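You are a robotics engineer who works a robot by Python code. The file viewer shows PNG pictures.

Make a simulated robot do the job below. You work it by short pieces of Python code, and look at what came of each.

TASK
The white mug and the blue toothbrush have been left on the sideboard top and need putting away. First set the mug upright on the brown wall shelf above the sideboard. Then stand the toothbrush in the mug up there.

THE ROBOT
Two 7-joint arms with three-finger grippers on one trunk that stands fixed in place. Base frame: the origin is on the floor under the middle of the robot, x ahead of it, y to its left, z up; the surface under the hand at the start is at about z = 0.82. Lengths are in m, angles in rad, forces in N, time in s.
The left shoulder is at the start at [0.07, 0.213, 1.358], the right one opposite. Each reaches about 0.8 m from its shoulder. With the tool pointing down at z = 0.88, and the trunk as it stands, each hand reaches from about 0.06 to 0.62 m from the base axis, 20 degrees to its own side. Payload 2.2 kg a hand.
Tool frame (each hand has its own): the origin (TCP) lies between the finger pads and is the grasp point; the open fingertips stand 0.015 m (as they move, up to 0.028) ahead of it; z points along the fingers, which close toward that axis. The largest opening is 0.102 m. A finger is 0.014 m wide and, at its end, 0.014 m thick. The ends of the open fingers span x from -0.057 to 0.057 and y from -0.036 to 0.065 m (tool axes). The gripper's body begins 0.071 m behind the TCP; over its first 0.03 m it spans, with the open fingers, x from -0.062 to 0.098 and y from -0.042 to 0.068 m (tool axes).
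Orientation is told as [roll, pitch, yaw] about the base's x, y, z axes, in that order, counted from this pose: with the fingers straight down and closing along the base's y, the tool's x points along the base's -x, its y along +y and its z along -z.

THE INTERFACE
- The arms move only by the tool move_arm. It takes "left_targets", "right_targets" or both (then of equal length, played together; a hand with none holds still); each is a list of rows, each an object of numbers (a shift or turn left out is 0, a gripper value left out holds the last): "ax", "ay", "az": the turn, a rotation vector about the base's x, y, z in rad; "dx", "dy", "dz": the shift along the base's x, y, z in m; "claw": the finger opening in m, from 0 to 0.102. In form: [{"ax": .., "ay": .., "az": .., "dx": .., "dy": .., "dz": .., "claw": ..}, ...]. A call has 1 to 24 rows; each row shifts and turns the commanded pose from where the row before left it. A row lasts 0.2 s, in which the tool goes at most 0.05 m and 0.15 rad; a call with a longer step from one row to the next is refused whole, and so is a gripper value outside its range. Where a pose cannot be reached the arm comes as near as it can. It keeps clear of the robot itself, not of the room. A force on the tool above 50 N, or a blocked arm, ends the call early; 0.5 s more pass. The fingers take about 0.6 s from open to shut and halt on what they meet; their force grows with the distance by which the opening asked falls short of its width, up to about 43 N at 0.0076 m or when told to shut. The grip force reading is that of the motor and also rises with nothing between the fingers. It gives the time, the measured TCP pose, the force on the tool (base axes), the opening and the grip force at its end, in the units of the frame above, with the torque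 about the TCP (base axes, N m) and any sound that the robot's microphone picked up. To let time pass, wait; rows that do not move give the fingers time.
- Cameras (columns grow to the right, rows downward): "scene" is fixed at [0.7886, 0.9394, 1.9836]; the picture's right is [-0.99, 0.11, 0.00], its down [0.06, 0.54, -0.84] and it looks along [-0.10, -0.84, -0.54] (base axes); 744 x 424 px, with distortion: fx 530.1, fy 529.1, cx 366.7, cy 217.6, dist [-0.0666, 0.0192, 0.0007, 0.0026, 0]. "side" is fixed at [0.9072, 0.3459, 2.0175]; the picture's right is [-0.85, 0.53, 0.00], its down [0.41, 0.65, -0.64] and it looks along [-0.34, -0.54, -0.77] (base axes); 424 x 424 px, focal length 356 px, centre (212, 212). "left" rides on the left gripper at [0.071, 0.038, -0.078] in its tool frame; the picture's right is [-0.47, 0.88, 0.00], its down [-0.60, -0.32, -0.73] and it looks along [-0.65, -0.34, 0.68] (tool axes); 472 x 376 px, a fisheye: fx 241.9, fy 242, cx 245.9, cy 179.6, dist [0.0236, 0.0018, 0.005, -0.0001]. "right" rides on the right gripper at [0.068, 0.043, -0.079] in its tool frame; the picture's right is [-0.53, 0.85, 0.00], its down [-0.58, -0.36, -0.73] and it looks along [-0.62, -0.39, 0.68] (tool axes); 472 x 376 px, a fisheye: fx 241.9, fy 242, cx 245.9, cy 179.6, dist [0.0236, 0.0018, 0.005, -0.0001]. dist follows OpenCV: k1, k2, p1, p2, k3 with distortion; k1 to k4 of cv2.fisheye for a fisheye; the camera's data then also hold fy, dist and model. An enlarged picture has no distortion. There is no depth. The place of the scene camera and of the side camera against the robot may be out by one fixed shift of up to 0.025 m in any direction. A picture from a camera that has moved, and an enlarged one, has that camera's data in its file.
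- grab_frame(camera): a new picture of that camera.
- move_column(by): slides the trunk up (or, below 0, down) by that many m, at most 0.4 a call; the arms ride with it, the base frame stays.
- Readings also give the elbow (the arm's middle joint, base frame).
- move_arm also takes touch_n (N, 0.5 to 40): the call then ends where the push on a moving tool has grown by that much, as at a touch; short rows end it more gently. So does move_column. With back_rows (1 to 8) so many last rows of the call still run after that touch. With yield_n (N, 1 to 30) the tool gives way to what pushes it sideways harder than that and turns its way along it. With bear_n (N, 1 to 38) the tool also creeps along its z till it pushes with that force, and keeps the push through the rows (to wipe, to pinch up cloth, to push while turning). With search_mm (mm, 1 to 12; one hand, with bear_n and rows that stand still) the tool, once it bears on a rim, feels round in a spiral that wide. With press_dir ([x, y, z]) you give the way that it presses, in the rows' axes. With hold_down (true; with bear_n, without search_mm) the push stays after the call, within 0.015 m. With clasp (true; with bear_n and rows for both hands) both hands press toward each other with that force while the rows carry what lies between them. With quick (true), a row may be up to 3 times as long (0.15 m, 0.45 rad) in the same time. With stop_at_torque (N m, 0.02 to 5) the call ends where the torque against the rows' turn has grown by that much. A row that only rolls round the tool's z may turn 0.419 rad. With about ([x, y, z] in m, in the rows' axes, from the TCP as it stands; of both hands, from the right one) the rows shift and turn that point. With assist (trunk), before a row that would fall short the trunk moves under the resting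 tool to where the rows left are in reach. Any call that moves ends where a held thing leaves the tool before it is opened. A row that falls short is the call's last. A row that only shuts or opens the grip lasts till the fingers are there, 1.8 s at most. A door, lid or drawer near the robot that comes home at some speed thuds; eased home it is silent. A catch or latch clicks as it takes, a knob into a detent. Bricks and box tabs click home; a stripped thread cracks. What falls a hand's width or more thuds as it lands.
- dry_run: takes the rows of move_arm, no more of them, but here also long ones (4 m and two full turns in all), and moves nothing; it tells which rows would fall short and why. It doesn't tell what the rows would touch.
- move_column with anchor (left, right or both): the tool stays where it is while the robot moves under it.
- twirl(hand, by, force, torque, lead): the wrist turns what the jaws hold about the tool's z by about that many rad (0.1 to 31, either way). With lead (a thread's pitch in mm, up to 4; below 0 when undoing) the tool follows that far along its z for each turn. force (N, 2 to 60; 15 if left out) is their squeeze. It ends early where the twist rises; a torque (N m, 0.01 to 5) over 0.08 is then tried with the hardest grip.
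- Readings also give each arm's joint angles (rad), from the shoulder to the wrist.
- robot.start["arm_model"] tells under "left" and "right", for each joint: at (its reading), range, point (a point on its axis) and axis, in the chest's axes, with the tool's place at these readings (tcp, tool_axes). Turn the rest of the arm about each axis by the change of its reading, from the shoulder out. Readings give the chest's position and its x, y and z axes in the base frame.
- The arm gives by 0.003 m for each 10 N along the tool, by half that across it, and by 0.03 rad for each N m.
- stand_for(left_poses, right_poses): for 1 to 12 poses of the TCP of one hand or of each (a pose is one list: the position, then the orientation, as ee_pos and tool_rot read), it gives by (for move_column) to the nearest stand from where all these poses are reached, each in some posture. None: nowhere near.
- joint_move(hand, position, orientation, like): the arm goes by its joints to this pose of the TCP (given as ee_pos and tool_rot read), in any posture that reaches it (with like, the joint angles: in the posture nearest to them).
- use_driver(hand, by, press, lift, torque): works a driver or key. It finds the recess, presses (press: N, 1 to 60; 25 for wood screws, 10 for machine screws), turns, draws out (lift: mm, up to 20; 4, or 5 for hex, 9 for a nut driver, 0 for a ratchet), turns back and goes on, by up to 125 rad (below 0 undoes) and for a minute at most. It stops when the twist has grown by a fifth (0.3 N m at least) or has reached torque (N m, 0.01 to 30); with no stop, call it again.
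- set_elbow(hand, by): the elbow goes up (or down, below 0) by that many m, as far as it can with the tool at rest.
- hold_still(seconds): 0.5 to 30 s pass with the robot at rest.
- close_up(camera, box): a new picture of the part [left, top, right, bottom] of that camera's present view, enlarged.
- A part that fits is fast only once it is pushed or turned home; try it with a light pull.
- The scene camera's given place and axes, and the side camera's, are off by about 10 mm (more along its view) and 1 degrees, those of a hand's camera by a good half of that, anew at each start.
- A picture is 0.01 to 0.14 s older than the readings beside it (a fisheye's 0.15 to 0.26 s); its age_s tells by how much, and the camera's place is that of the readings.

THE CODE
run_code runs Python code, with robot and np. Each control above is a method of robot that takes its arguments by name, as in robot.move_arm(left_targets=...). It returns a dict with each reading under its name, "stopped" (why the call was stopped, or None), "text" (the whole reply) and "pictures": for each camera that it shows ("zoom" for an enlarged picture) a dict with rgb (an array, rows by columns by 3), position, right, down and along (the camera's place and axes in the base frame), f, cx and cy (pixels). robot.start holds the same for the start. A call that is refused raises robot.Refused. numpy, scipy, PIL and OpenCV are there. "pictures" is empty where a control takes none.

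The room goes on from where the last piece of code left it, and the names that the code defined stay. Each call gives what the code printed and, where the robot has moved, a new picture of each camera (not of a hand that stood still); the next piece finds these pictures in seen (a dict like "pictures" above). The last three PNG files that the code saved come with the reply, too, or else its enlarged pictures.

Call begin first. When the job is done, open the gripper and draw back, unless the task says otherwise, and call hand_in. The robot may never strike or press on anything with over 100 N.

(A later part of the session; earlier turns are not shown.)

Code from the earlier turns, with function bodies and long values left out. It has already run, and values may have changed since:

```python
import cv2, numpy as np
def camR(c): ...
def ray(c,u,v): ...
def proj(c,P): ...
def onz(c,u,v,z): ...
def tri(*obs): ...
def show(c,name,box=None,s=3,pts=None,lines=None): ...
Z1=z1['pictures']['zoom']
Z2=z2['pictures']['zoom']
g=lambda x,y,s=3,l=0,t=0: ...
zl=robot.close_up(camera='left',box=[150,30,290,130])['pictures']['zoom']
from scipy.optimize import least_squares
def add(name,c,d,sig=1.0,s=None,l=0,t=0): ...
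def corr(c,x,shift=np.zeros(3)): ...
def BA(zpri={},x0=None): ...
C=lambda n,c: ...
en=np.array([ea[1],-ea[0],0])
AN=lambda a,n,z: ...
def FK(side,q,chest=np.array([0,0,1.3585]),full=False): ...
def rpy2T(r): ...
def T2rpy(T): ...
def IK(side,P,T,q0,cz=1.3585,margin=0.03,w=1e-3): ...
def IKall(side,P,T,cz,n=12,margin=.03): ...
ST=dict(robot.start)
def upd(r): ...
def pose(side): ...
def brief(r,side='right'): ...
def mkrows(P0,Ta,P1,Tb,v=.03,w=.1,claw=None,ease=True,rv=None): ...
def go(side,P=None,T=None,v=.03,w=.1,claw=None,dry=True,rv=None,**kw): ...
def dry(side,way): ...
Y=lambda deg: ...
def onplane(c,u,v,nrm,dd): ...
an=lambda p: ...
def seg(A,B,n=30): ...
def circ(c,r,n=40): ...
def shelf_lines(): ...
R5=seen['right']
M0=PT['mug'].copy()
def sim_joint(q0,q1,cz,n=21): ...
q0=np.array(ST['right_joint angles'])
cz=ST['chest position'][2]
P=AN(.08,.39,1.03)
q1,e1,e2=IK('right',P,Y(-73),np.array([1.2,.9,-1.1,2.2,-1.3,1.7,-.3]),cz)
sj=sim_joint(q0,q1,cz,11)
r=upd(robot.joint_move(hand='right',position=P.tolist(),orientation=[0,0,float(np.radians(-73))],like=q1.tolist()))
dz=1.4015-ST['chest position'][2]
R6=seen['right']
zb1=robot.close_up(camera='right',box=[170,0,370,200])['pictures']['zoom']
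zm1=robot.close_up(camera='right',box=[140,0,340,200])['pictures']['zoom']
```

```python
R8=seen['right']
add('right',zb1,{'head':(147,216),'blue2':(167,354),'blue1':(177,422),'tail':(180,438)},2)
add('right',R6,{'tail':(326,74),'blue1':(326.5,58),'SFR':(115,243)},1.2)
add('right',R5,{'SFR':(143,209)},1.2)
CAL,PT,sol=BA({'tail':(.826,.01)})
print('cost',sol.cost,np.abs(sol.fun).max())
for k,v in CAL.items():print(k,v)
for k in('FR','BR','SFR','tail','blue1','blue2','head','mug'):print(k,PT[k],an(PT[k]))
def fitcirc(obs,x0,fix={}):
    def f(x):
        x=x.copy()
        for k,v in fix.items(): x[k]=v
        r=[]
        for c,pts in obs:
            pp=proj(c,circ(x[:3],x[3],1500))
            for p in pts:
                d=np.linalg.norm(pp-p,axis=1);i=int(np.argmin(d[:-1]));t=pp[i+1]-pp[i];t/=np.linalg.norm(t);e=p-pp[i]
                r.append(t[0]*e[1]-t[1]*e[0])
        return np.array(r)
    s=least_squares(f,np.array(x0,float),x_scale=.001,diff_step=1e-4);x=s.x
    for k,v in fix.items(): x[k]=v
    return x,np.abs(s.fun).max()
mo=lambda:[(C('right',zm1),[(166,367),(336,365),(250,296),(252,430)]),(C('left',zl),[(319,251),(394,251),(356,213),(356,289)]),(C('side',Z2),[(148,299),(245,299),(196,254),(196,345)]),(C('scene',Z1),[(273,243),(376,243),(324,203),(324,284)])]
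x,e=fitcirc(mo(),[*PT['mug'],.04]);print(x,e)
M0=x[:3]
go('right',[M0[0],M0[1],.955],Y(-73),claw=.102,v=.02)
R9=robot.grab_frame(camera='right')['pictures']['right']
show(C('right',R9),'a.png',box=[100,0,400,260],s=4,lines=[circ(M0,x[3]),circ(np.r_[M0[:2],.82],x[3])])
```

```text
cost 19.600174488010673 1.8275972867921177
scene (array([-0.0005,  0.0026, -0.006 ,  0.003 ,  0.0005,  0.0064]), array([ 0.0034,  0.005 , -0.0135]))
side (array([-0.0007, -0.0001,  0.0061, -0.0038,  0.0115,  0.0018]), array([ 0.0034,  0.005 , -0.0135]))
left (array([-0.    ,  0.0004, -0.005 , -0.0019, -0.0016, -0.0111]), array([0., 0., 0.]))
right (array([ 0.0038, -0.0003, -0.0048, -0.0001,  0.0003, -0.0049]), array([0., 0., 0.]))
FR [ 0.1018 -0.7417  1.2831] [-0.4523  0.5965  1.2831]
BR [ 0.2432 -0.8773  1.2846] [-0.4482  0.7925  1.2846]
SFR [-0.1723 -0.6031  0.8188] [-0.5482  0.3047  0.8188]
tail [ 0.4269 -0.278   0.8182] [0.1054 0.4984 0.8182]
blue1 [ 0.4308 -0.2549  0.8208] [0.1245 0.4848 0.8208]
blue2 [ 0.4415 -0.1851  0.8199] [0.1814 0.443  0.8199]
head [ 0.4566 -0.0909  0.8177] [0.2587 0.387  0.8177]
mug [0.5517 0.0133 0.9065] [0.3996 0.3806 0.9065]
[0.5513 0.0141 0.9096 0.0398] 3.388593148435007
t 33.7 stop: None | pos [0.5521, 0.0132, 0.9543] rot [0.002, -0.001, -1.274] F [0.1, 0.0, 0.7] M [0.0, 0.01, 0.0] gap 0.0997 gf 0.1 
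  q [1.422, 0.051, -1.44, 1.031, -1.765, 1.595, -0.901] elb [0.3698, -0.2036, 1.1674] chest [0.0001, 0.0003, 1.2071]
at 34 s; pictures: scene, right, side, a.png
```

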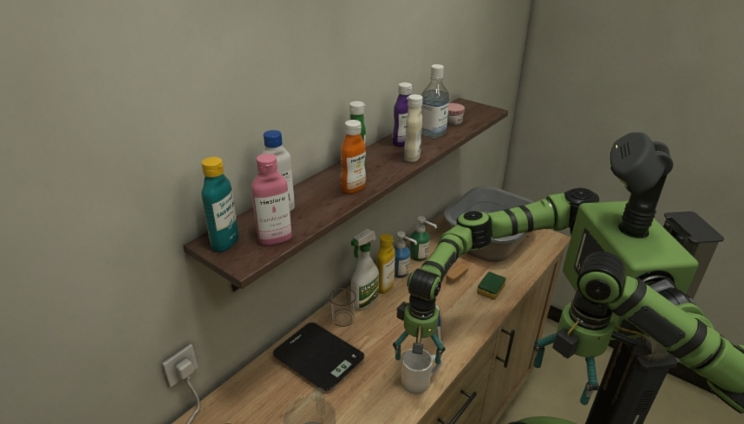

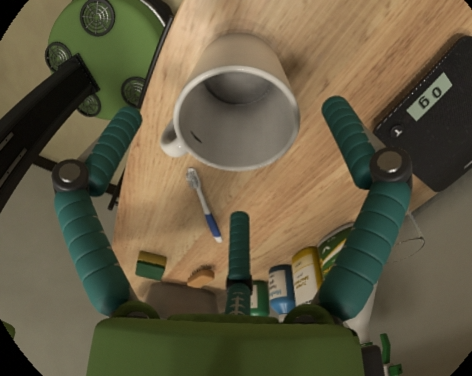

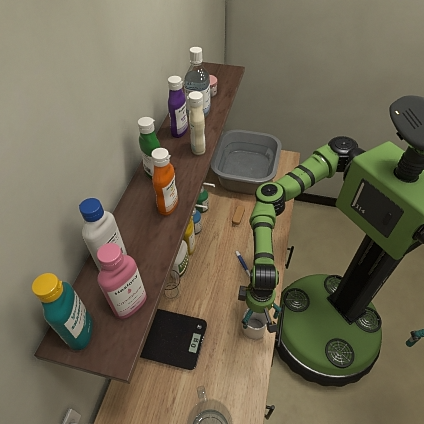

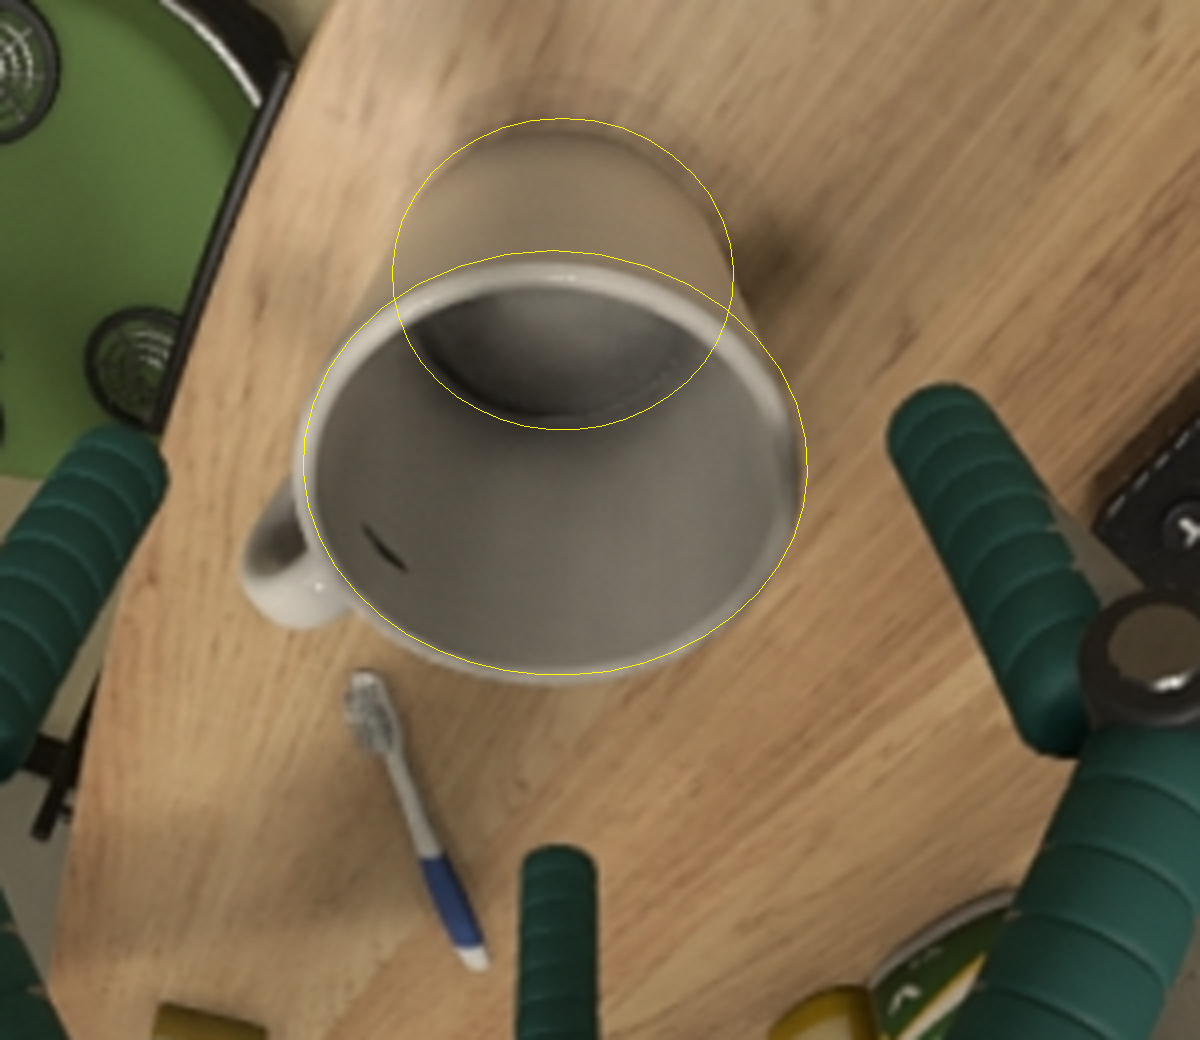

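```python
o9=(C('right',R9),[g(u,v,4,100,0) for u,v in[(294,470),(798,470),(550,260),(552,684)]])
x,e=fitcirc([o9,mo()[0]],[*M0,.04]);print(x,e)
x,e=fitcirc([o9],[*M0,.04],fix={3:.0398});print(x,e)
M1=np.r_[(x[:2]+M0[:2])/2,x[2]]
go('right',[M1[0],M1[1],.925],Y(-73),v=.01)
r=go('right',[M1[0],M1[1],.875],Y(-73),v=.01,touch_n=3)
zs=robot.close_up(camera='scene',box=[370,290,490,410])['pictures']['zoom']
zq=robot.close_up(camera='left',box=[110,100,220,210])['pictures']['zoom']
```

```text
[0.5489 0.0104 0.9057 0.0412] 0.6652591645319341
[0.5495 0.0134 0.9105 0.0398] 0.20523868484091673
t 35.2 stop: None | pos [0.5511, 0.0126, 0.9271] rot [0.0, -0.003, -1.274] F [-0.4, 0.1, 0.0] M [-0.01, 0.01, -0.03] gap 0.0997 gf 0.2 
  q [1.375, 0.049, -1.466, 1.019, -1.789, 1.548, -0.904] elb [0.3685, -0.1989, 1.1537] chest [0.0001, 0.0003, 1.2071]
t 37.9 stop: None | pos [0.5476, 0.0138, 0.8764] rot [0.002, -0.001, -1.274] F [0.8, 0.2, -0.5] M [-0.02, -0.03, -0.05] gap 0.0997 gf 0.1 
  q [1.297, 0.014, -1.508, 0.935, -1.829, 1.454, -0.941] elb [0.3616, -0.1883, 1.1251] chest [0.0001, 0.0003, 1.2071]
at 38 s; pictures: scene, right, side, 122_zoom.png, 123_zoom.png
```

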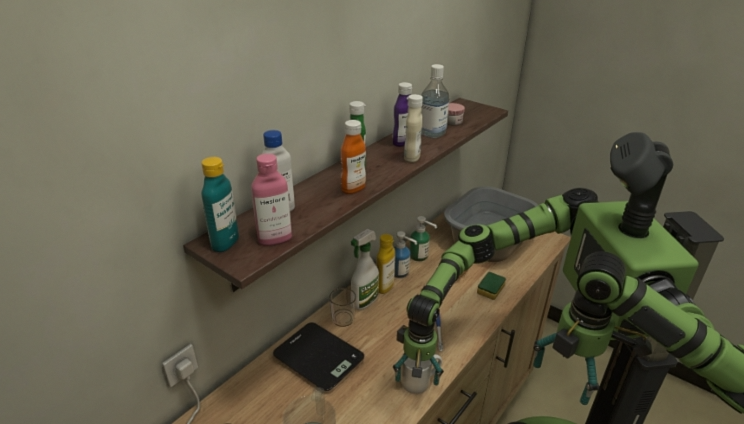

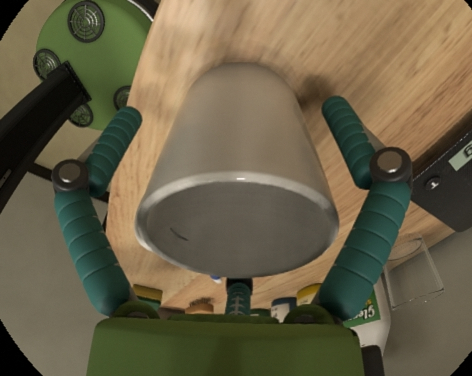

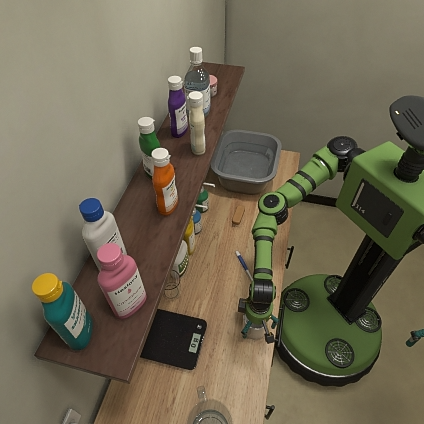

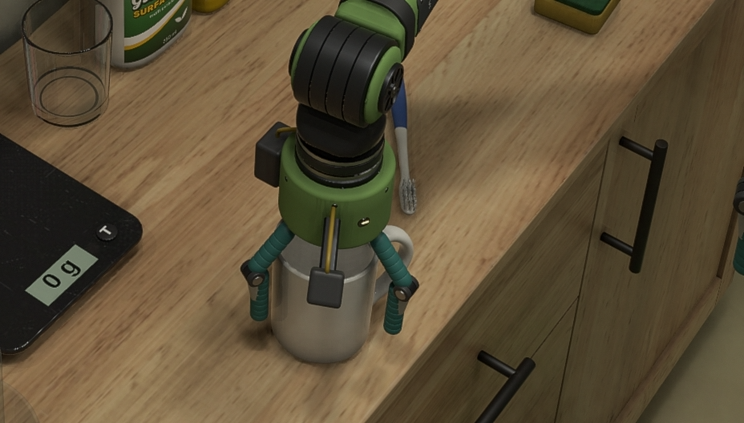

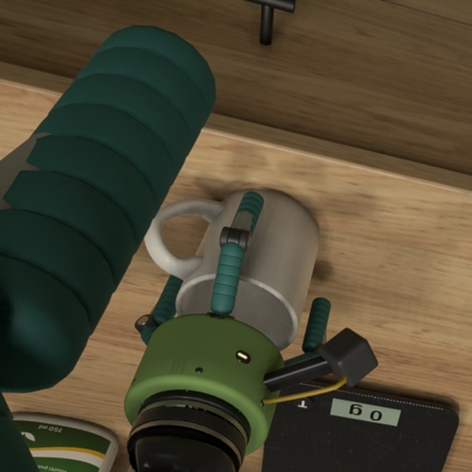

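```python
go('right',[.5500,.0135,.884],Y(-73),v=.005)
r=upd(robot.move_arm(right_targets=[dict(claw=c) for c in(.094,.088,.084,.081)]));brief(r)
r=upd(robot.move_arm(right_targets=[dict(claw=c) for c in(.077,.073,.070,.070,.070)]));brief(r)
zq=robot.close_up(camera='left',box=[110,100,220,210])['pictures']['zoom']
```

```text
t 39.0 stop: None | pos [0.5516, 0.0142, 0.8808] rot [-0.007, 0.004, -1.274] F [-0.4, 0.7, 0.2] M [0.03, -0.03, -0.01] gap 0.0997 gf 0.0 
  q [1.307, 0.01, -1.499, 0.918, -1.815, 1.468, -0.956] elb [0.3603, -0.1864, 1.1299] chest [0.0001, 0.0003, 1.2071]
t 40.2 stop: None | pos [0.5516, 0.0145, 0.881] rot [-0.007, 0.004, -1.274] F [-0.2, 0.1, 0.0] M [-0.02, 0.02, -0.01] gap 0.0785 gf 0.0 
  q [1.309, 0.01, -1.499, 0.92, -1.815, 1.468, -0.955] elb [0.3603, -0.1864, 1.1299] chest [0.0001, 0.0003, 1.2071]
t 41.6 stop: None | pos [0.552, 0.0144, 0.8813] rot [-0.002, 0.005, -1.273] F [-0.6, -0.3, 0.1] M [-0.05, -0.04, 0.01] gap 0.0742 gf 31.8 
  q [1.309, 0.01, -1.499, 0.92, -1.817, 1.466, -0.955] elb [0.3603, -0.1864, 1.1299] chest [0.0001, 0.0003, 1.2071]
at 42 s; pictures: scene, right, side, 129_zoom.png
```

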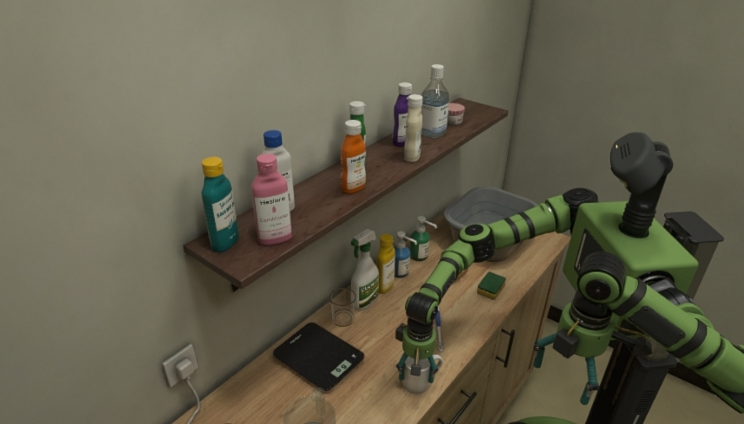

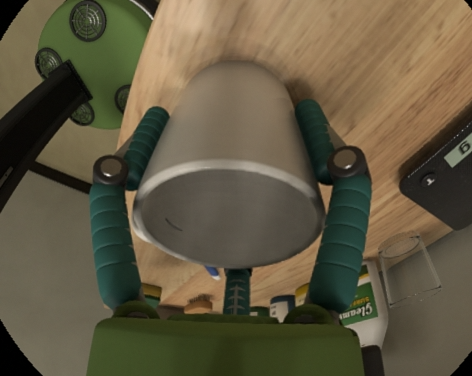

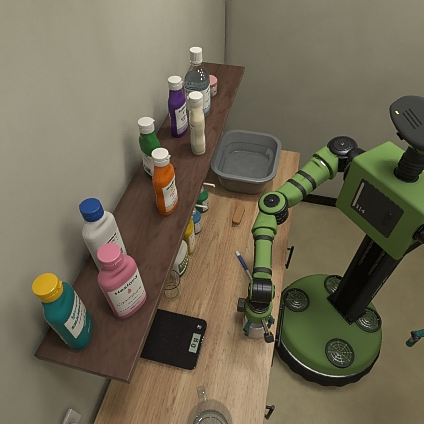

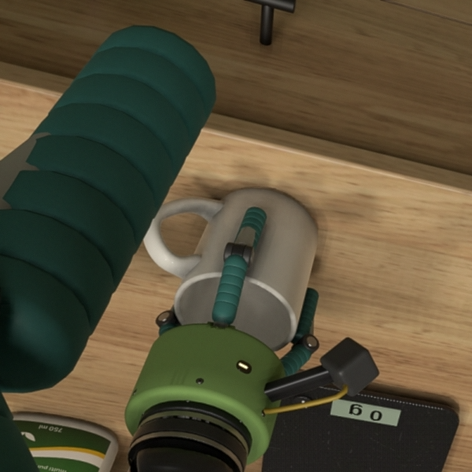

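```python
G0=seen['right'];Pg,Tg=pose('right')
go('right',Pg+[0,0,.03],Tg,v=.01)
r=upd(robot.hold_still(seconds=1));brief(r)
go('right',[Pg[0]-.02,Pg[1]-.02,1.0],Y(-73),v=.02)
```

```text
t 43.4 stop: None | pos [0.5512, 0.0147, 0.9118] rot [-0.004, 0.005, -1.273] F [-0.2, 0.0, -3.0] M [0.01, 0.01, -0.01] gap 0.0735 gf 32.5 
  q [1.356, 0.031, -1.48, 0.977, -1.791, 1.52, -0.927] elb [0.3651, -0.1936, 1.1466] chest [0.0006, 0.0003, 1.2071]
t 44.4 stop: None | pos [0.551, 0.0147, 0.9119] rot [-0.004, 0.005, -1.273] F [0.0, 1.0, -2.0] M [-0.01, -0.02, -0.02] gap 0.0735 gf 32.2 
  q [1.356, 0.031, -1.48, 0.977, -1.791, 1.52, -0.927] elb [0.3651, -0.1936, 1.1466] chest [0.0005, 0.0003, 1.2071]
t 46.2 stop: None | pos [0.5337, -0.0057, 0.9988] rot [-0.004, -0.005, -1.277] F [-0.3, 0.2, -2.5] M [0.02, -0.03, -0.02] gap 0.0735 gf 32.4 
  q [1.487, 0.154, -1.412, 1.223, -1.702, 1.684, -0.812] elb [0.3727, -0.2328, 1.1856] chest [0.0005, 0.0002, 1.2071]
at 46 s; pictures: scene, right, side
```

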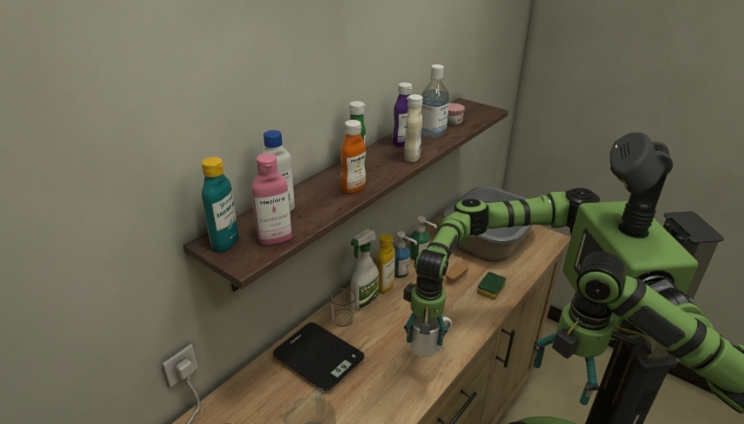

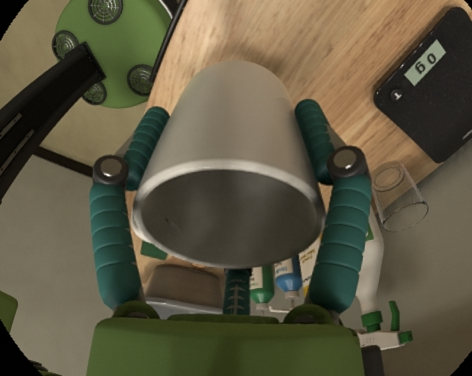

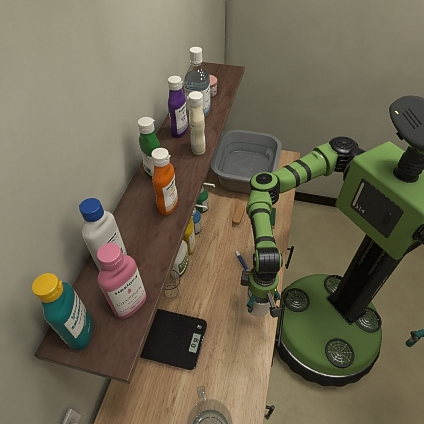

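```python
dz=1.4015-ST['chest position'][2]
dry('right',[(AN(.08,.44,1.07),Y(-73)),(AN(-.1,.46,1.07),Y(-80)),(AN(-.35,.46,1.07),Y(-90)),(AN(-.36,.48,1.38-dz),Y(-90)),(AN(-.36,.665,1.38-dz),Y(-90)),(AN(-.36,.665,1.34-dz),Y(-90)),(AN(-.36,.665,1.405-dz),Y(-90))])
r=go('right',AN(.08,.44,1.07),Y(-73),v=.025)
if r and not r['stopped']: r=go('right',AN(-.1,.46,1.07),Y(-80),v=.02)
if r and not r['stopped']: r=go('right',AN(-.35,.46,1.07),Y(-90),v=.02)
```

```text
every row is in reach
t 49.7 stop: None | pos [0.3678, -0.2541, 1.0686] rot [0.0, 0.003, -1.272] F [0.0, -0.4, -3.3] M [0.02, 0.0, 0.0] gap 0.0735 gf 32.3 
  q [1.527, 1.162, -1.236, 2.225, -1.401, 1.813, -0.787] elb [0.2162, -0.4788, 1.2096] chest [0.001, 0.001, 1.2084]
t 52.6 stop: None | pos [0.2542, -0.397, 1.0702] rot [0.006, -0.002, -1.393] F [1.6, -0.5, -2.8] M [0.02, 0.0, 0.02] gap 0.0735 gf 31.7 
  q [1.489, 1.878, -1.15, 2.37, -1.307, 1.785, -1.222] elb [0.0056, -0.505, 1.214] chest [-0.0006, -0.0002, 1.1999]
t 56.2 stop: None | pos [0.0764, -0.5716, 1.0718] rot [-0.001, 0.005, -1.57] F [-0.3, 1.2, -2.6] M [0.0, -0.04, 0.02] gap 0.0735 gf 31.9 
  q [1.463, 2.485, -1.267, 1.963, -1.396, 1.758, -2.065] elb [-0.1501, -0.4172, 1.2286] chest [0.0004, -0.0004, 1.1973]
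at 56 s; pictures: scene, right, side
```

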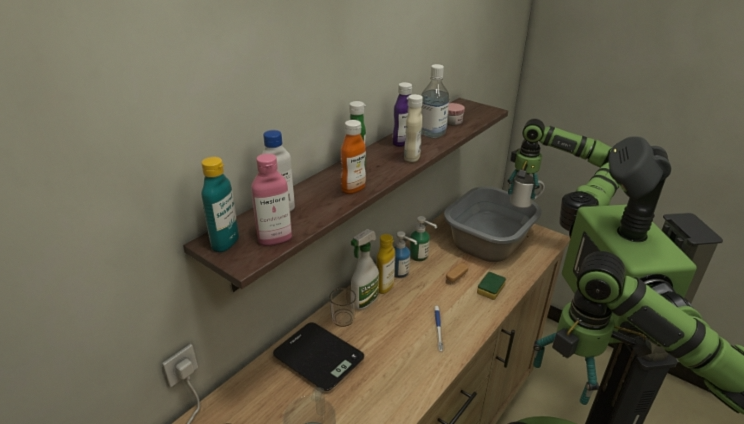

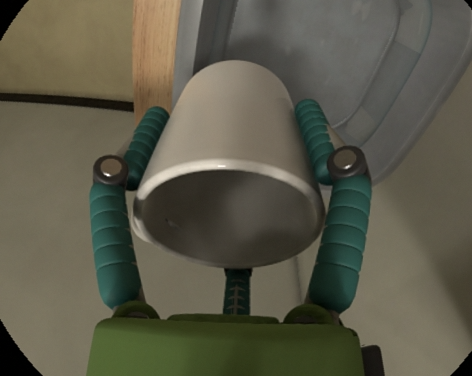

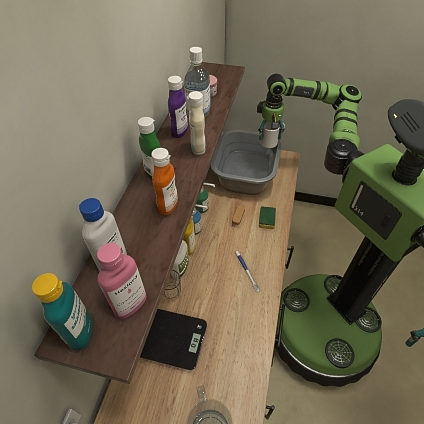

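```python
print(ST['trunk travel left (down, up)'])
r=upd(robot.move_column(by=float(ST['trunk travel left (down, up)'][1]-.001)));brief(r);print(r['trunk travel left (down, up)'])
dry('right',[(AN(-.36,.50,1.38),Y(-90)),(AN(-.36,.67,1.378),Y(-90)),(AN(-.36,.67,1.34),Y(-90)),(AN(-.36,.67,1.405),Y(-90))])
r=go('right',AN(-.36,.50,1.382),Y(-90),v=.02)
zs=robot.close_up(camera='scene',box=[430,40,590,150])['pictures']['zoom']
```

```text
[-0.739, 0.201]
t 59.2 stop: None | pos [0.0777, -0.5721, 1.2703] rot [0.0, 0.005, -1.57] F [0.7, -0.3, -2.7] M [-0.04, -0.03, -0.03] gap 0.0735 gf 32.3 
  q [1.461, 2.484, -1.262, 1.963, -1.393, 1.761, -2.063] elb [-0.1499, -0.4205, 1.4224] chest [0.0001, -0.0003, 1.3931]
[-0.934, 0.006]
every row is in reach
t 61.2 stop: None | pos [0.0985, -0.6083, 1.3843] rot [-0.002, -0.005, -1.579] F [1.3, -0.6, -3.0] M [0.01, -0.01, 0.02] gap 0.0735 gf 31.6 
  q [1.114, 2.372, -0.894, 1.611, -1.22, 1.885, -2.159] elb [-0.1033, -0.4397, 1.5] chest [0.0003, -0.0008, 1.3969]
at 61 s; pictures: scene, right, left, side, 149_zoom.png
```

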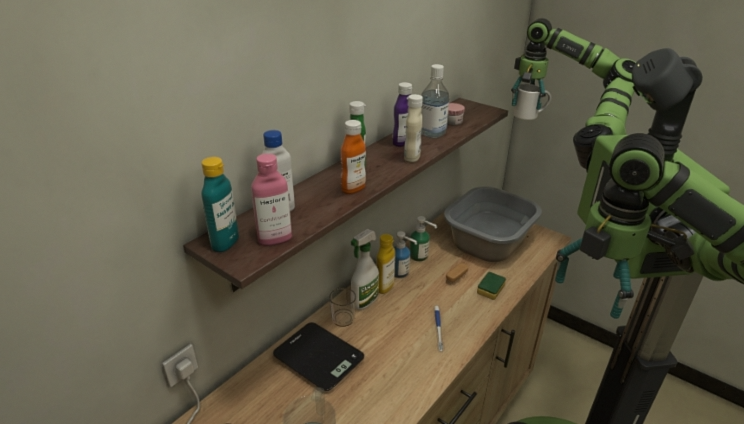

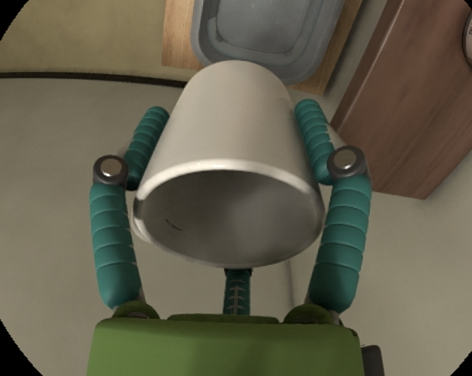

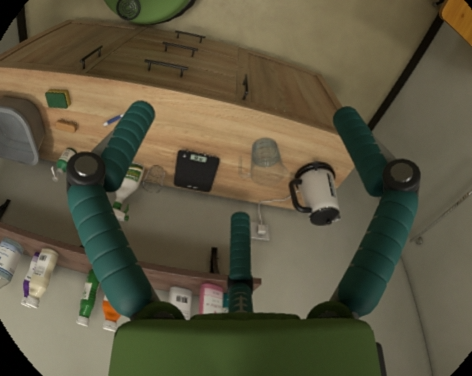

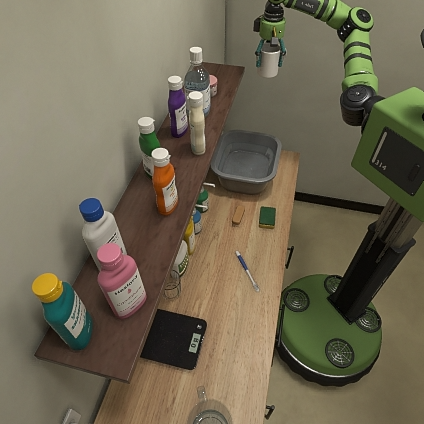

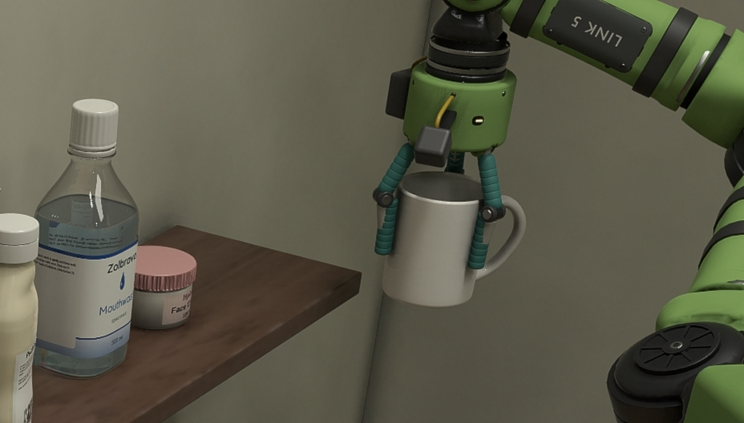

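```python
r=go('right',AN(-.36,.672,1.377),Y(-90),v=.012,touch_n=5)
zs=robot.close_up(camera='scene',box=[420,40,560,140])['pictures']['zoom']
zt=robot.close_up(camera='side',box=[185,20,265,100])['pictures']['zoom']
```

```text
t 69.6 stop: None | pos [0.221, -0.7284, 1.3757] rot [-0.002, -0.001, -1.57] F [-0.3, 0.5, -3.1] M [-0.01, -0.04, 0.02] gap 0.0735 gf 31.5 
  q [0.059, 1.983, -0.232, 0.618, -1.199, 1.81, -2.541] elb [0.0899, -0.4911, 1.5132] chest [0.001, -0.0006, 1.3962]
at 70 s; pictures: scene, right, side, 153_zoom.png, 154_zoom.png
```

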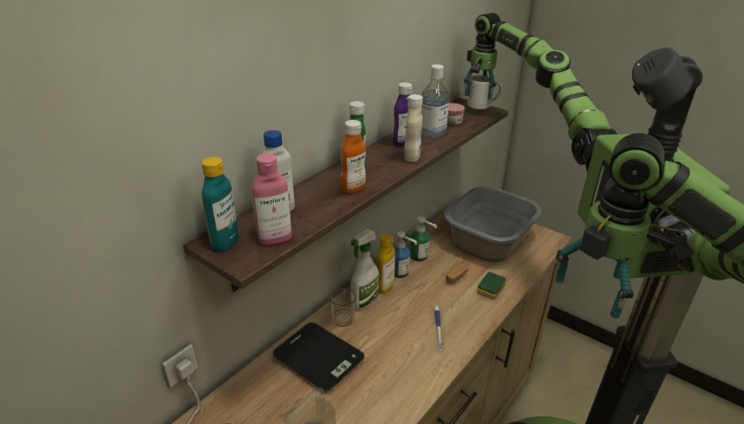

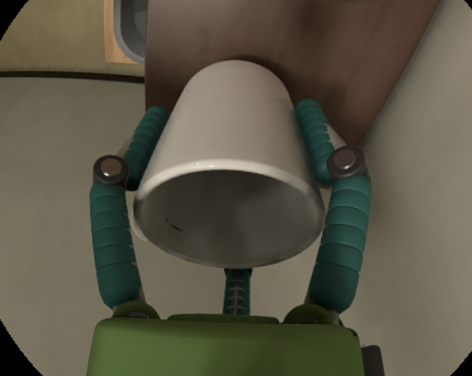

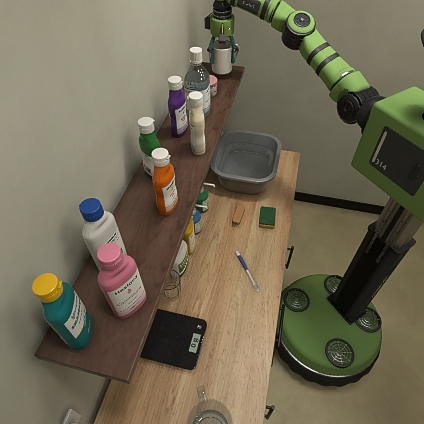

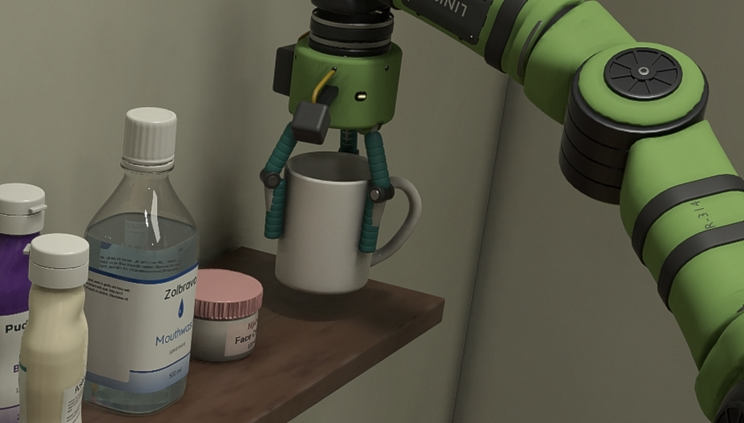

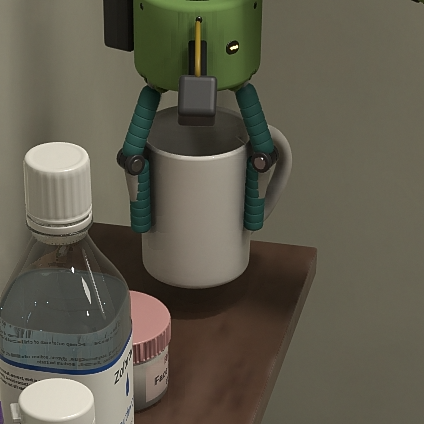

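```python
r=upd(robot.move_arm(right_targets=[dict(dz=-.0025)]*4+[dict(dz=-.0016)]*20,touch_n=3));brief(r)
r=upd(robot.hold_still(seconds=1));print(r['text'])
zs=robot.close_up(camera='scene',box=[420,40,560,140])['pictures']['zoom']
```

```text
t 73.4 stop: stopped in row 16 (right hand): the force on the tool changed by as much as was asked; the commanded pose now lies on the row's line, as far along as the tool got | pos [0.2219, -0.7286, 1.3515] rot [-0.001, 0.001, -1.567] F [0.5, -0.5, -1.9] M [0.07, -0.07, -0.01] gap 0.0735 gf 32.5 
  q [0.194, 1.944, -0.33, 0.721, -1.239, 1.768, -2.489] elb [0.0775, -0.4922, 1.5018] chest [0.0009, -0.0003, 1.3962]
time: 74.4
left_ee_pos: [0.3599, 0.3598, 1.4437]
left_tool_rot: [-0.001, -0.001, -0.001]
left_wrist_force: [0.5, 0.1, -0.3]
left_mean force: [-0.11, 0.13, -0.02]
left_torque: [0.02, -0.02, -0.03]
left_finger_gap: 0.1
left_gripper_force: 0.0
left_joint angles: [2.737, 1.147, -2.129, 1.754, -1.033, 2.007, -2.545]
left_elbow: [0.1457, 0.4804, 1.526]
right_ee_pos: [0.2197, -0.7283, 1.3513]
right_tool_rot: [-0.002, 0.002, -1.569]
right_wrist_force: [0.5, -0.4, -2.3]
right_mean force: [0.18, -0.31, -2.25]
right_torque: [0.0, -0.02, 0.02]
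right_finger_gap: 0.0735
right_gripper_force: 32.1
right_joint angles: [0.209, 1.944, -0.34, 0.73, -1.241, 1.768, -2.485]
right_elbow: [0.0755, -0.5, 1.5025]
trunk travel left (down, up): [-0.935, 0.005]
chest position: [0.001, -0.0006, 1.3962]
chest axes: [[1.0, 0.0, -0.0001], [0.0, 1.0, 0.0004], [0.0001, -0.0004, 1.0]]
at 74 s; pictures: scene, right, side, 158_zoom.png
```

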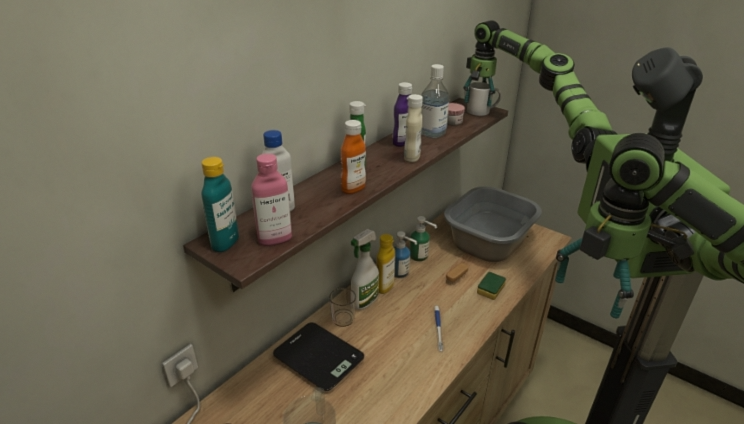

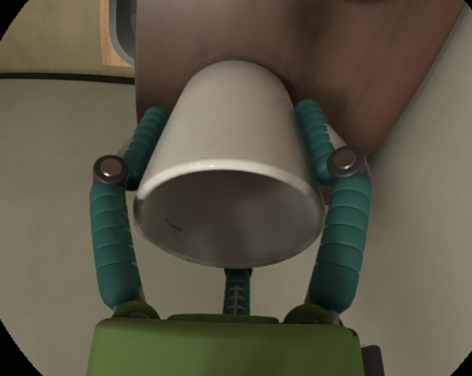

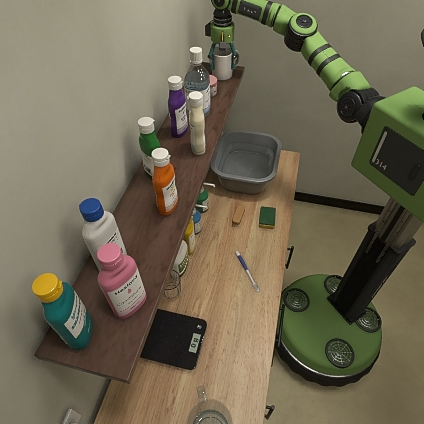

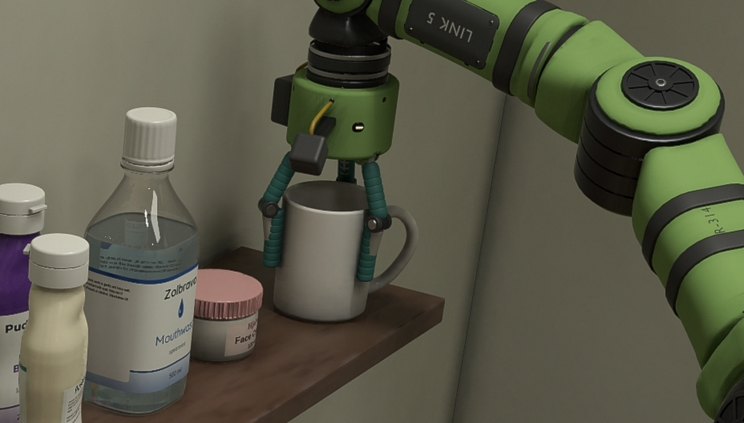

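```python
for i in range(5):
    r=upd(robot.move_arm(right_targets=[dict(dz=-.0008)]+[dict(dz=0)]*4));print(r['right_ee_pos'],r.get('right_mean force'),r['right_torque'],r['stopped'])
    if r['right_mean force'][2]>-.3:break
```

```text
[0.2197, -0.7283, 1.3513] [0.09, -0.52, -2.15] [0.03, -0.02, -0.03] None
[0.2197, -0.7283, 1.3512] [0.09, -0.23, -0.34] [0.01, -0.05, 0.02] None
[0.2196, -0.728, 1.3513] [0.25, -2.58, 3.03] [0.02, -0.01, 0.03] None
at 78 s; pictures: scene, side
```

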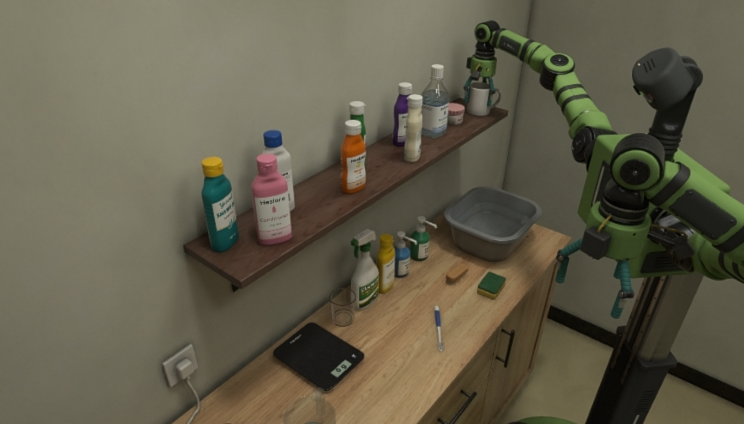

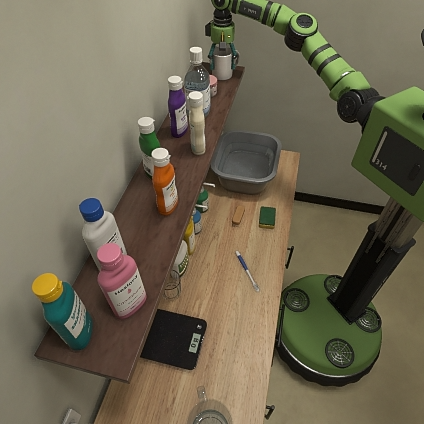

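```python
Pm,Tm=pose('right')
r=upd(robot.move_arm(right_targets=[dict(claw=c) for c in(.075,.079,.084,.09,.096,.102,.102)]));brief(r)
P,T=pose('right')
dry('right',[(P+[0,0,.05],T),(P+[0,0,.062],T),(P+[0,0,.065]-.1*en,T)])
```

```text
t 80.2 stop: None | pos [0.2198, -0.7278, 1.3512] rot [0.002, 0.001, -1.566] F [-0.5, 0.1, -0.2] M [-0.01, 0.01, 0.0] gap 0.0998 gf 0.1 
  q [0.206, 1.944, -0.337, 0.728, -1.239, 1.768, -2.487] elb [0.0762, -0.4982, 1.5024] chest [0.0008, -0.0001, 1.3962]
every row is in reach
at 80 s; pictures: scene, right, side
```

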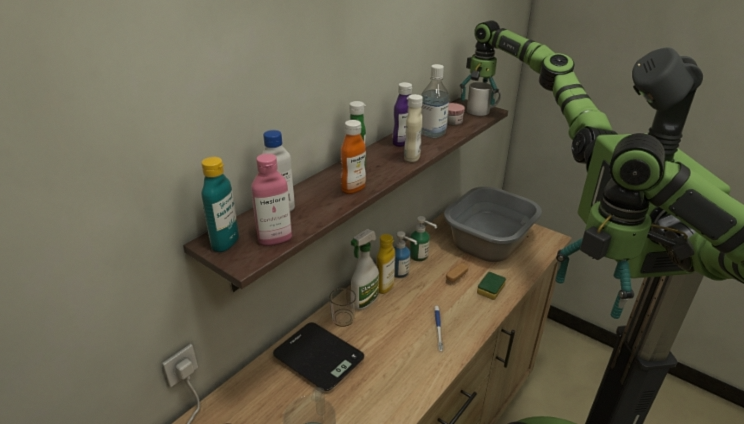

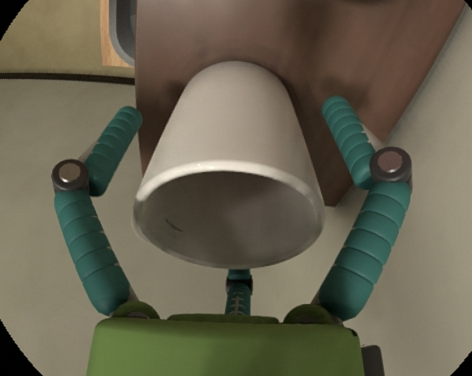

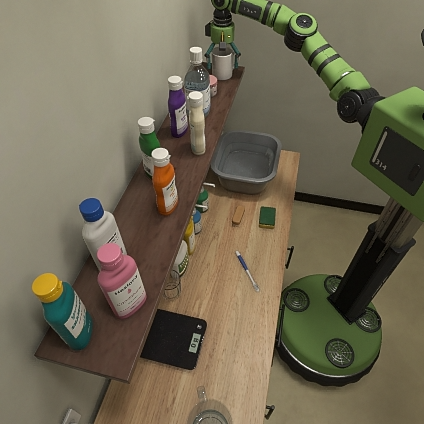

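```python
r=go('right',P+[0,0,.064],T,v=.005,touch_n=4)
RA=robot.grab_frame(camera='right')['pictures']['right']
zs=robot.close_up(camera='scene',box=[420,40,560,140])['pictures']['zoom']
zt=robot.close_up(camera='side',box=[185,20,265,100])['pictures']['zoom']
P,T=pose('right')
dry('right',[(P+[0,0,.008]-.02*en,T),(P+[0,0,.02]-.08*en,T),(P+[0,0,.02]-.17*en,T)])
```

```text
t 84.5 stop: None | pos [0.22, -0.7283, 1.4131] rot [-0.001, -0.006, -1.561] F [0.6, -0.6, 0.4] M [-0.06, 0.01, 0.0] gap 0.0998 gf 0.0 
  q [-0.337, 2.061, -0.108, 0.241, -1.0, 1.904, -2.752] elb [0.142, -0.4784, 1.5197] chest [-0.0003, 0.001, 1.398]
every row is in reach
at 85 s; pictures: scene, right, side, 170_zoom.png, 171_zoom.png
```

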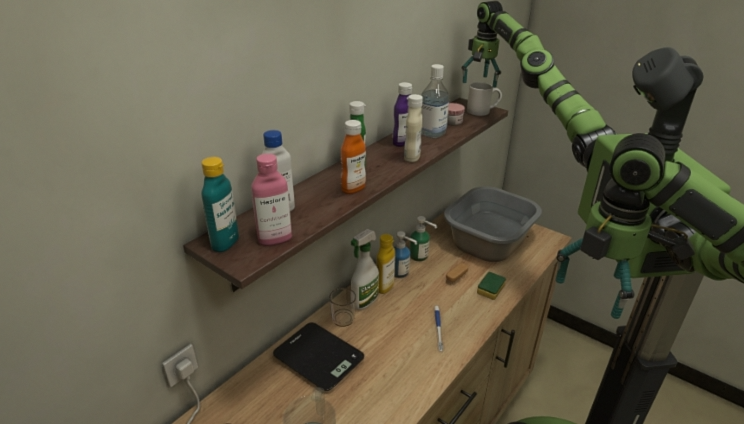

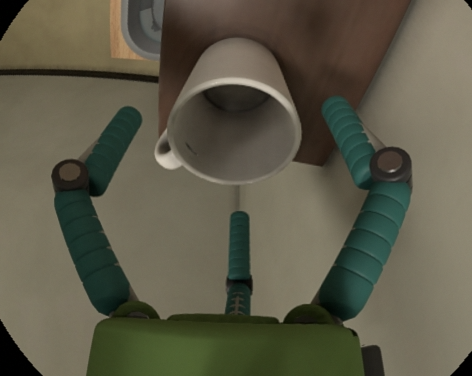

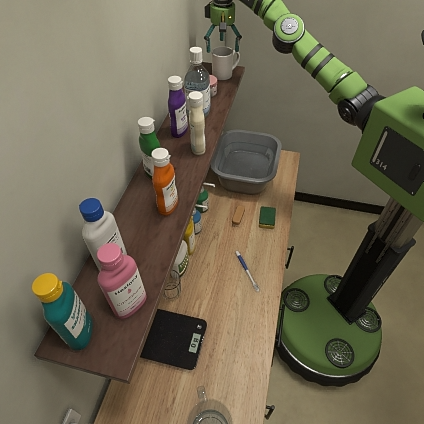

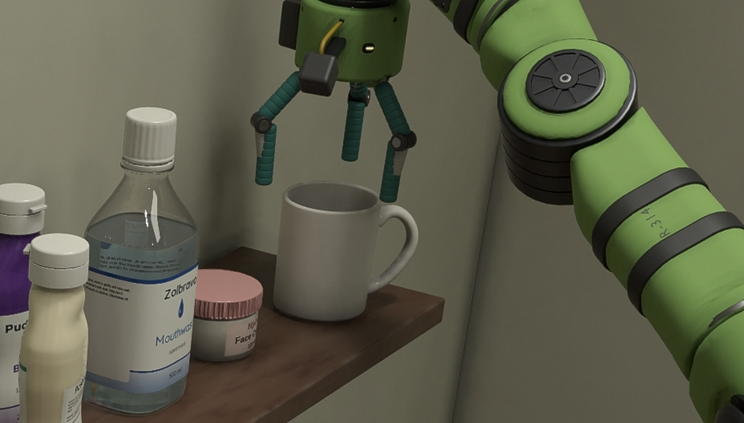

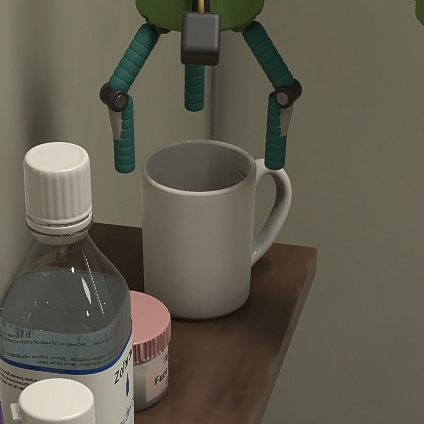

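```python
MUG=np.r_[Pm[:2],1.380]
r=go('right',P+[0,0,.008]-.02*en,T,v=.006,touch_n=4)
r=go('right',P+[0,0,.02]-.08*en,T,v=.012,touch_n=4)
r=go('right',AN(-.35,.47,1.42),Y(-90),v=.02)
RB=robot.grab_frame(camera='right')['pictures']['right']
r=go('right',AN(-.35,.46,1.26),Y(-90))
r=upd(robot.move_column(by=-0.18));brief(r)
dry('right',[(AN(-.1,.46,1.07),Y(-90)),(AN(.08,.44,1.04),Y(-99)),([.448,-.15,.95],Y(-99)),([.448,-.15,.84],Y(-99))])
```

```text
t 86.9 stop: None | pos [0.2059, -0.7153, 1.4211] rot [-0.002, 0.002, -1.568] F [-0.4, 0.4, 0.4] M [-0.01, -0.04, 0.03] gap 0.0998 gf 0.1 
  q [0.061, 2.075, -0.279, 0.581, -1.117, 1.881, -2.58] elb [0.0891, -0.4784, 1.5398] chest [0.0, 0.0009, 1.398]
t 90.0 stop: None | pos [0.1646, -0.673, 1.4335] rot [-0.003, -0.002, -1.562] F [0.3, 0.9, -0.8] M [-0.02, 0.05, -0.01] gap 0.0998 gf 0.1 
  q [0.515, 2.25, -0.653, 1.059, -1.047, 1.824, -2.41] elb [0.0031, -0.4586, 1.5592] chest [-0.0009, -0.0007, 1.3993]
t 92.5 stop: None | pos [0.0838, -0.5775, 1.4203] rot [0.002, -0.004, -1.569] F [-0.3, -1.1, 0.0] M [0.0, 0.03, -0.01] gap 0.0998 gf 0.1 
  q [0.963, 2.552, -0.859, 1.658, -1.03, 1.822, -2.213] elb [-0.1152, -0.3982, 1.5486] chest [-0.0001, -0.0001, 1.3967]
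t 94.6 stop: None | pos [0.0767, -0.5733, 1.2609] rot [0.003, -0.002, -1.569] F [0.8, -0.1, 0.1] M [0.03, 0.0, 0.04] gap 0.0998 gf 0.1 
  q [1.262, 2.536, -1.316, 1.976, -1.309, 1.534, -2.105] elb [-0.1484, -0.4081, 1.4768] chest [-0.0003, -0.0002, 1.3966]
t 97.5 stop: None | pos [0.0772, -0.574, 1.0788] rot [0.002, -0.002, -1.569] F [-0.5, 0.2, 0.0] M [-0.02, -0.02, -0.03] gap 0.0998 gf 0.0 
  q [1.262, 2.534, -1.318, 1.974, -1.311, 1.536, -2.105] elb [-0.1494, -0.4082, 1.2944] chest [-0.0003, 0.0003, 1.2166]
every row is in reach
at 98 s; pictures: scene, right, left, side
```

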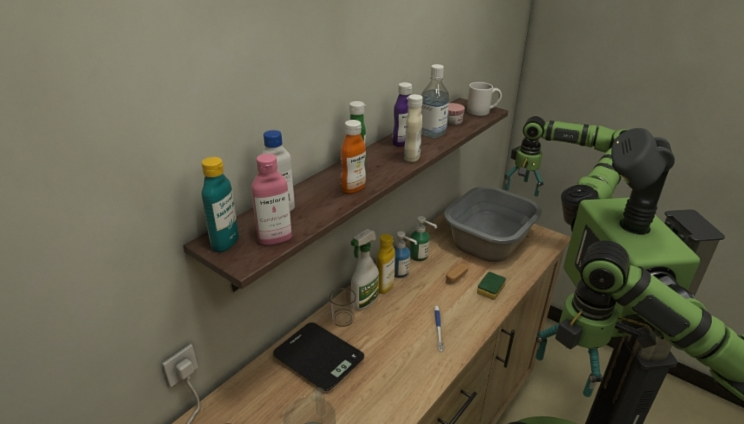

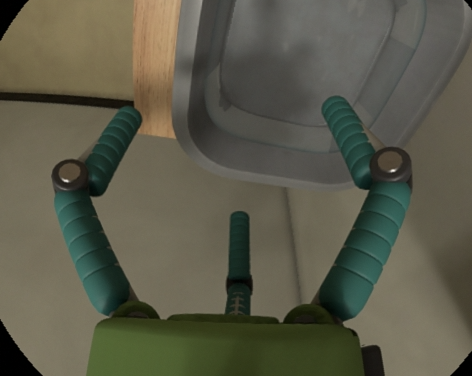

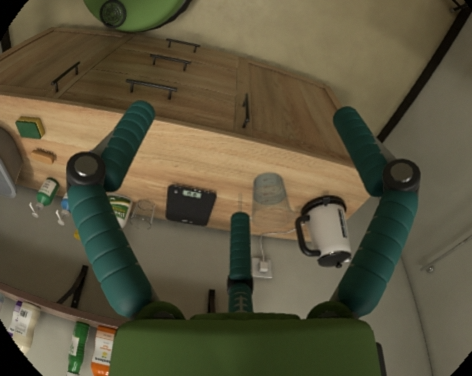

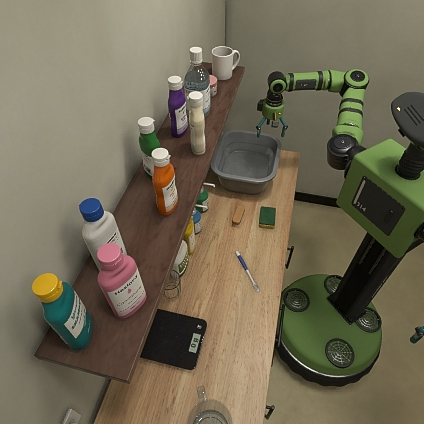

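```python
r=go('right',AN(-.1,.46,1.07),Y(-90),v=.025)
if r: r=go('right',AN(.08,.44,1.04),Y(-99),v=.025)
if r: r=go('right',[.43,-.16,.92],Y(-99),v=.025)
RC=robot.grab_frame(camera='right')['pictures']['right']
zb2=robot.close_up(camera='right',box=[150,0,370,220])['pictures']['zoom']
if r: r=go('right',[.45,-.135,.875],Y(-99),v=.015)
RD=robot.grab_frame(camera='right')['pictures']['right']
zb3=robot.close_up(camera='right',box=[130,20,360,250])['pictures']['zoom']
```

```text
t 100.6 stop: None | pos [0.2556, -0.3968, 1.0694] rot [0.001, 0.001, -1.569] F [-0.9, 0.8, -0.4] M [-0.02, 0.01, -0.01] gap 0.0998 gf 0.1 
  q [1.014, 1.983, -0.876, 2.384, -1.295, 1.534, -1.1] elb [-0.008, -0.4969, 1.2867] chest [0.0001, 0.0002, 1.2163]
t 103.1 stop: None | pos [0.3657, -0.256, 1.041] rot [0.002, -0.002, -1.727] F [-1.1, 0.1, -0.5] M [-0.01, 0.0, -0.02] gap 0.0998 gf 0.0 
  q [1.173, 1.126, -0.955, 2.255, -1.545, 1.873, -0.335] elb [0.2171, -0.4756, 1.1702] chest [-0.0008, 0.0005, 1.2148]
t 105.5 stop: None | pos [0.4314, -0.1585, 0.9203] rot [-0.003, -0.001, -1.732] F [0.3, -0.8, -0.5] M [0.0, -0.02, 0.02] gap 0.0998 gf 0.1 
  q [1.065, 0.733, -1.225, 1.939, -1.918, 1.696, -0.29] elb [0.2872, -0.3965, 1.1082] chest [0.0008, -0.0, 1.2191]
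t 107.1 stop: None | pos [0.4506, -0.1355, 0.8751] rot [0.0, 0.002, -1.725] F [-0.1, 0.5, 0.5] M [-0.01, -0.01, 0.0] gap 0.0998 gf 0.0 
  q [1.021, 0.634, -1.278, 1.785, -2.005, 1.607, -0.337] elb [0.2959, -0.369, 1.0915] chest [0.0009, -0.0, 1.2191]
at 107 s; pictures: scene, right, side, 193_zoom.png, 197_zoom.png
```

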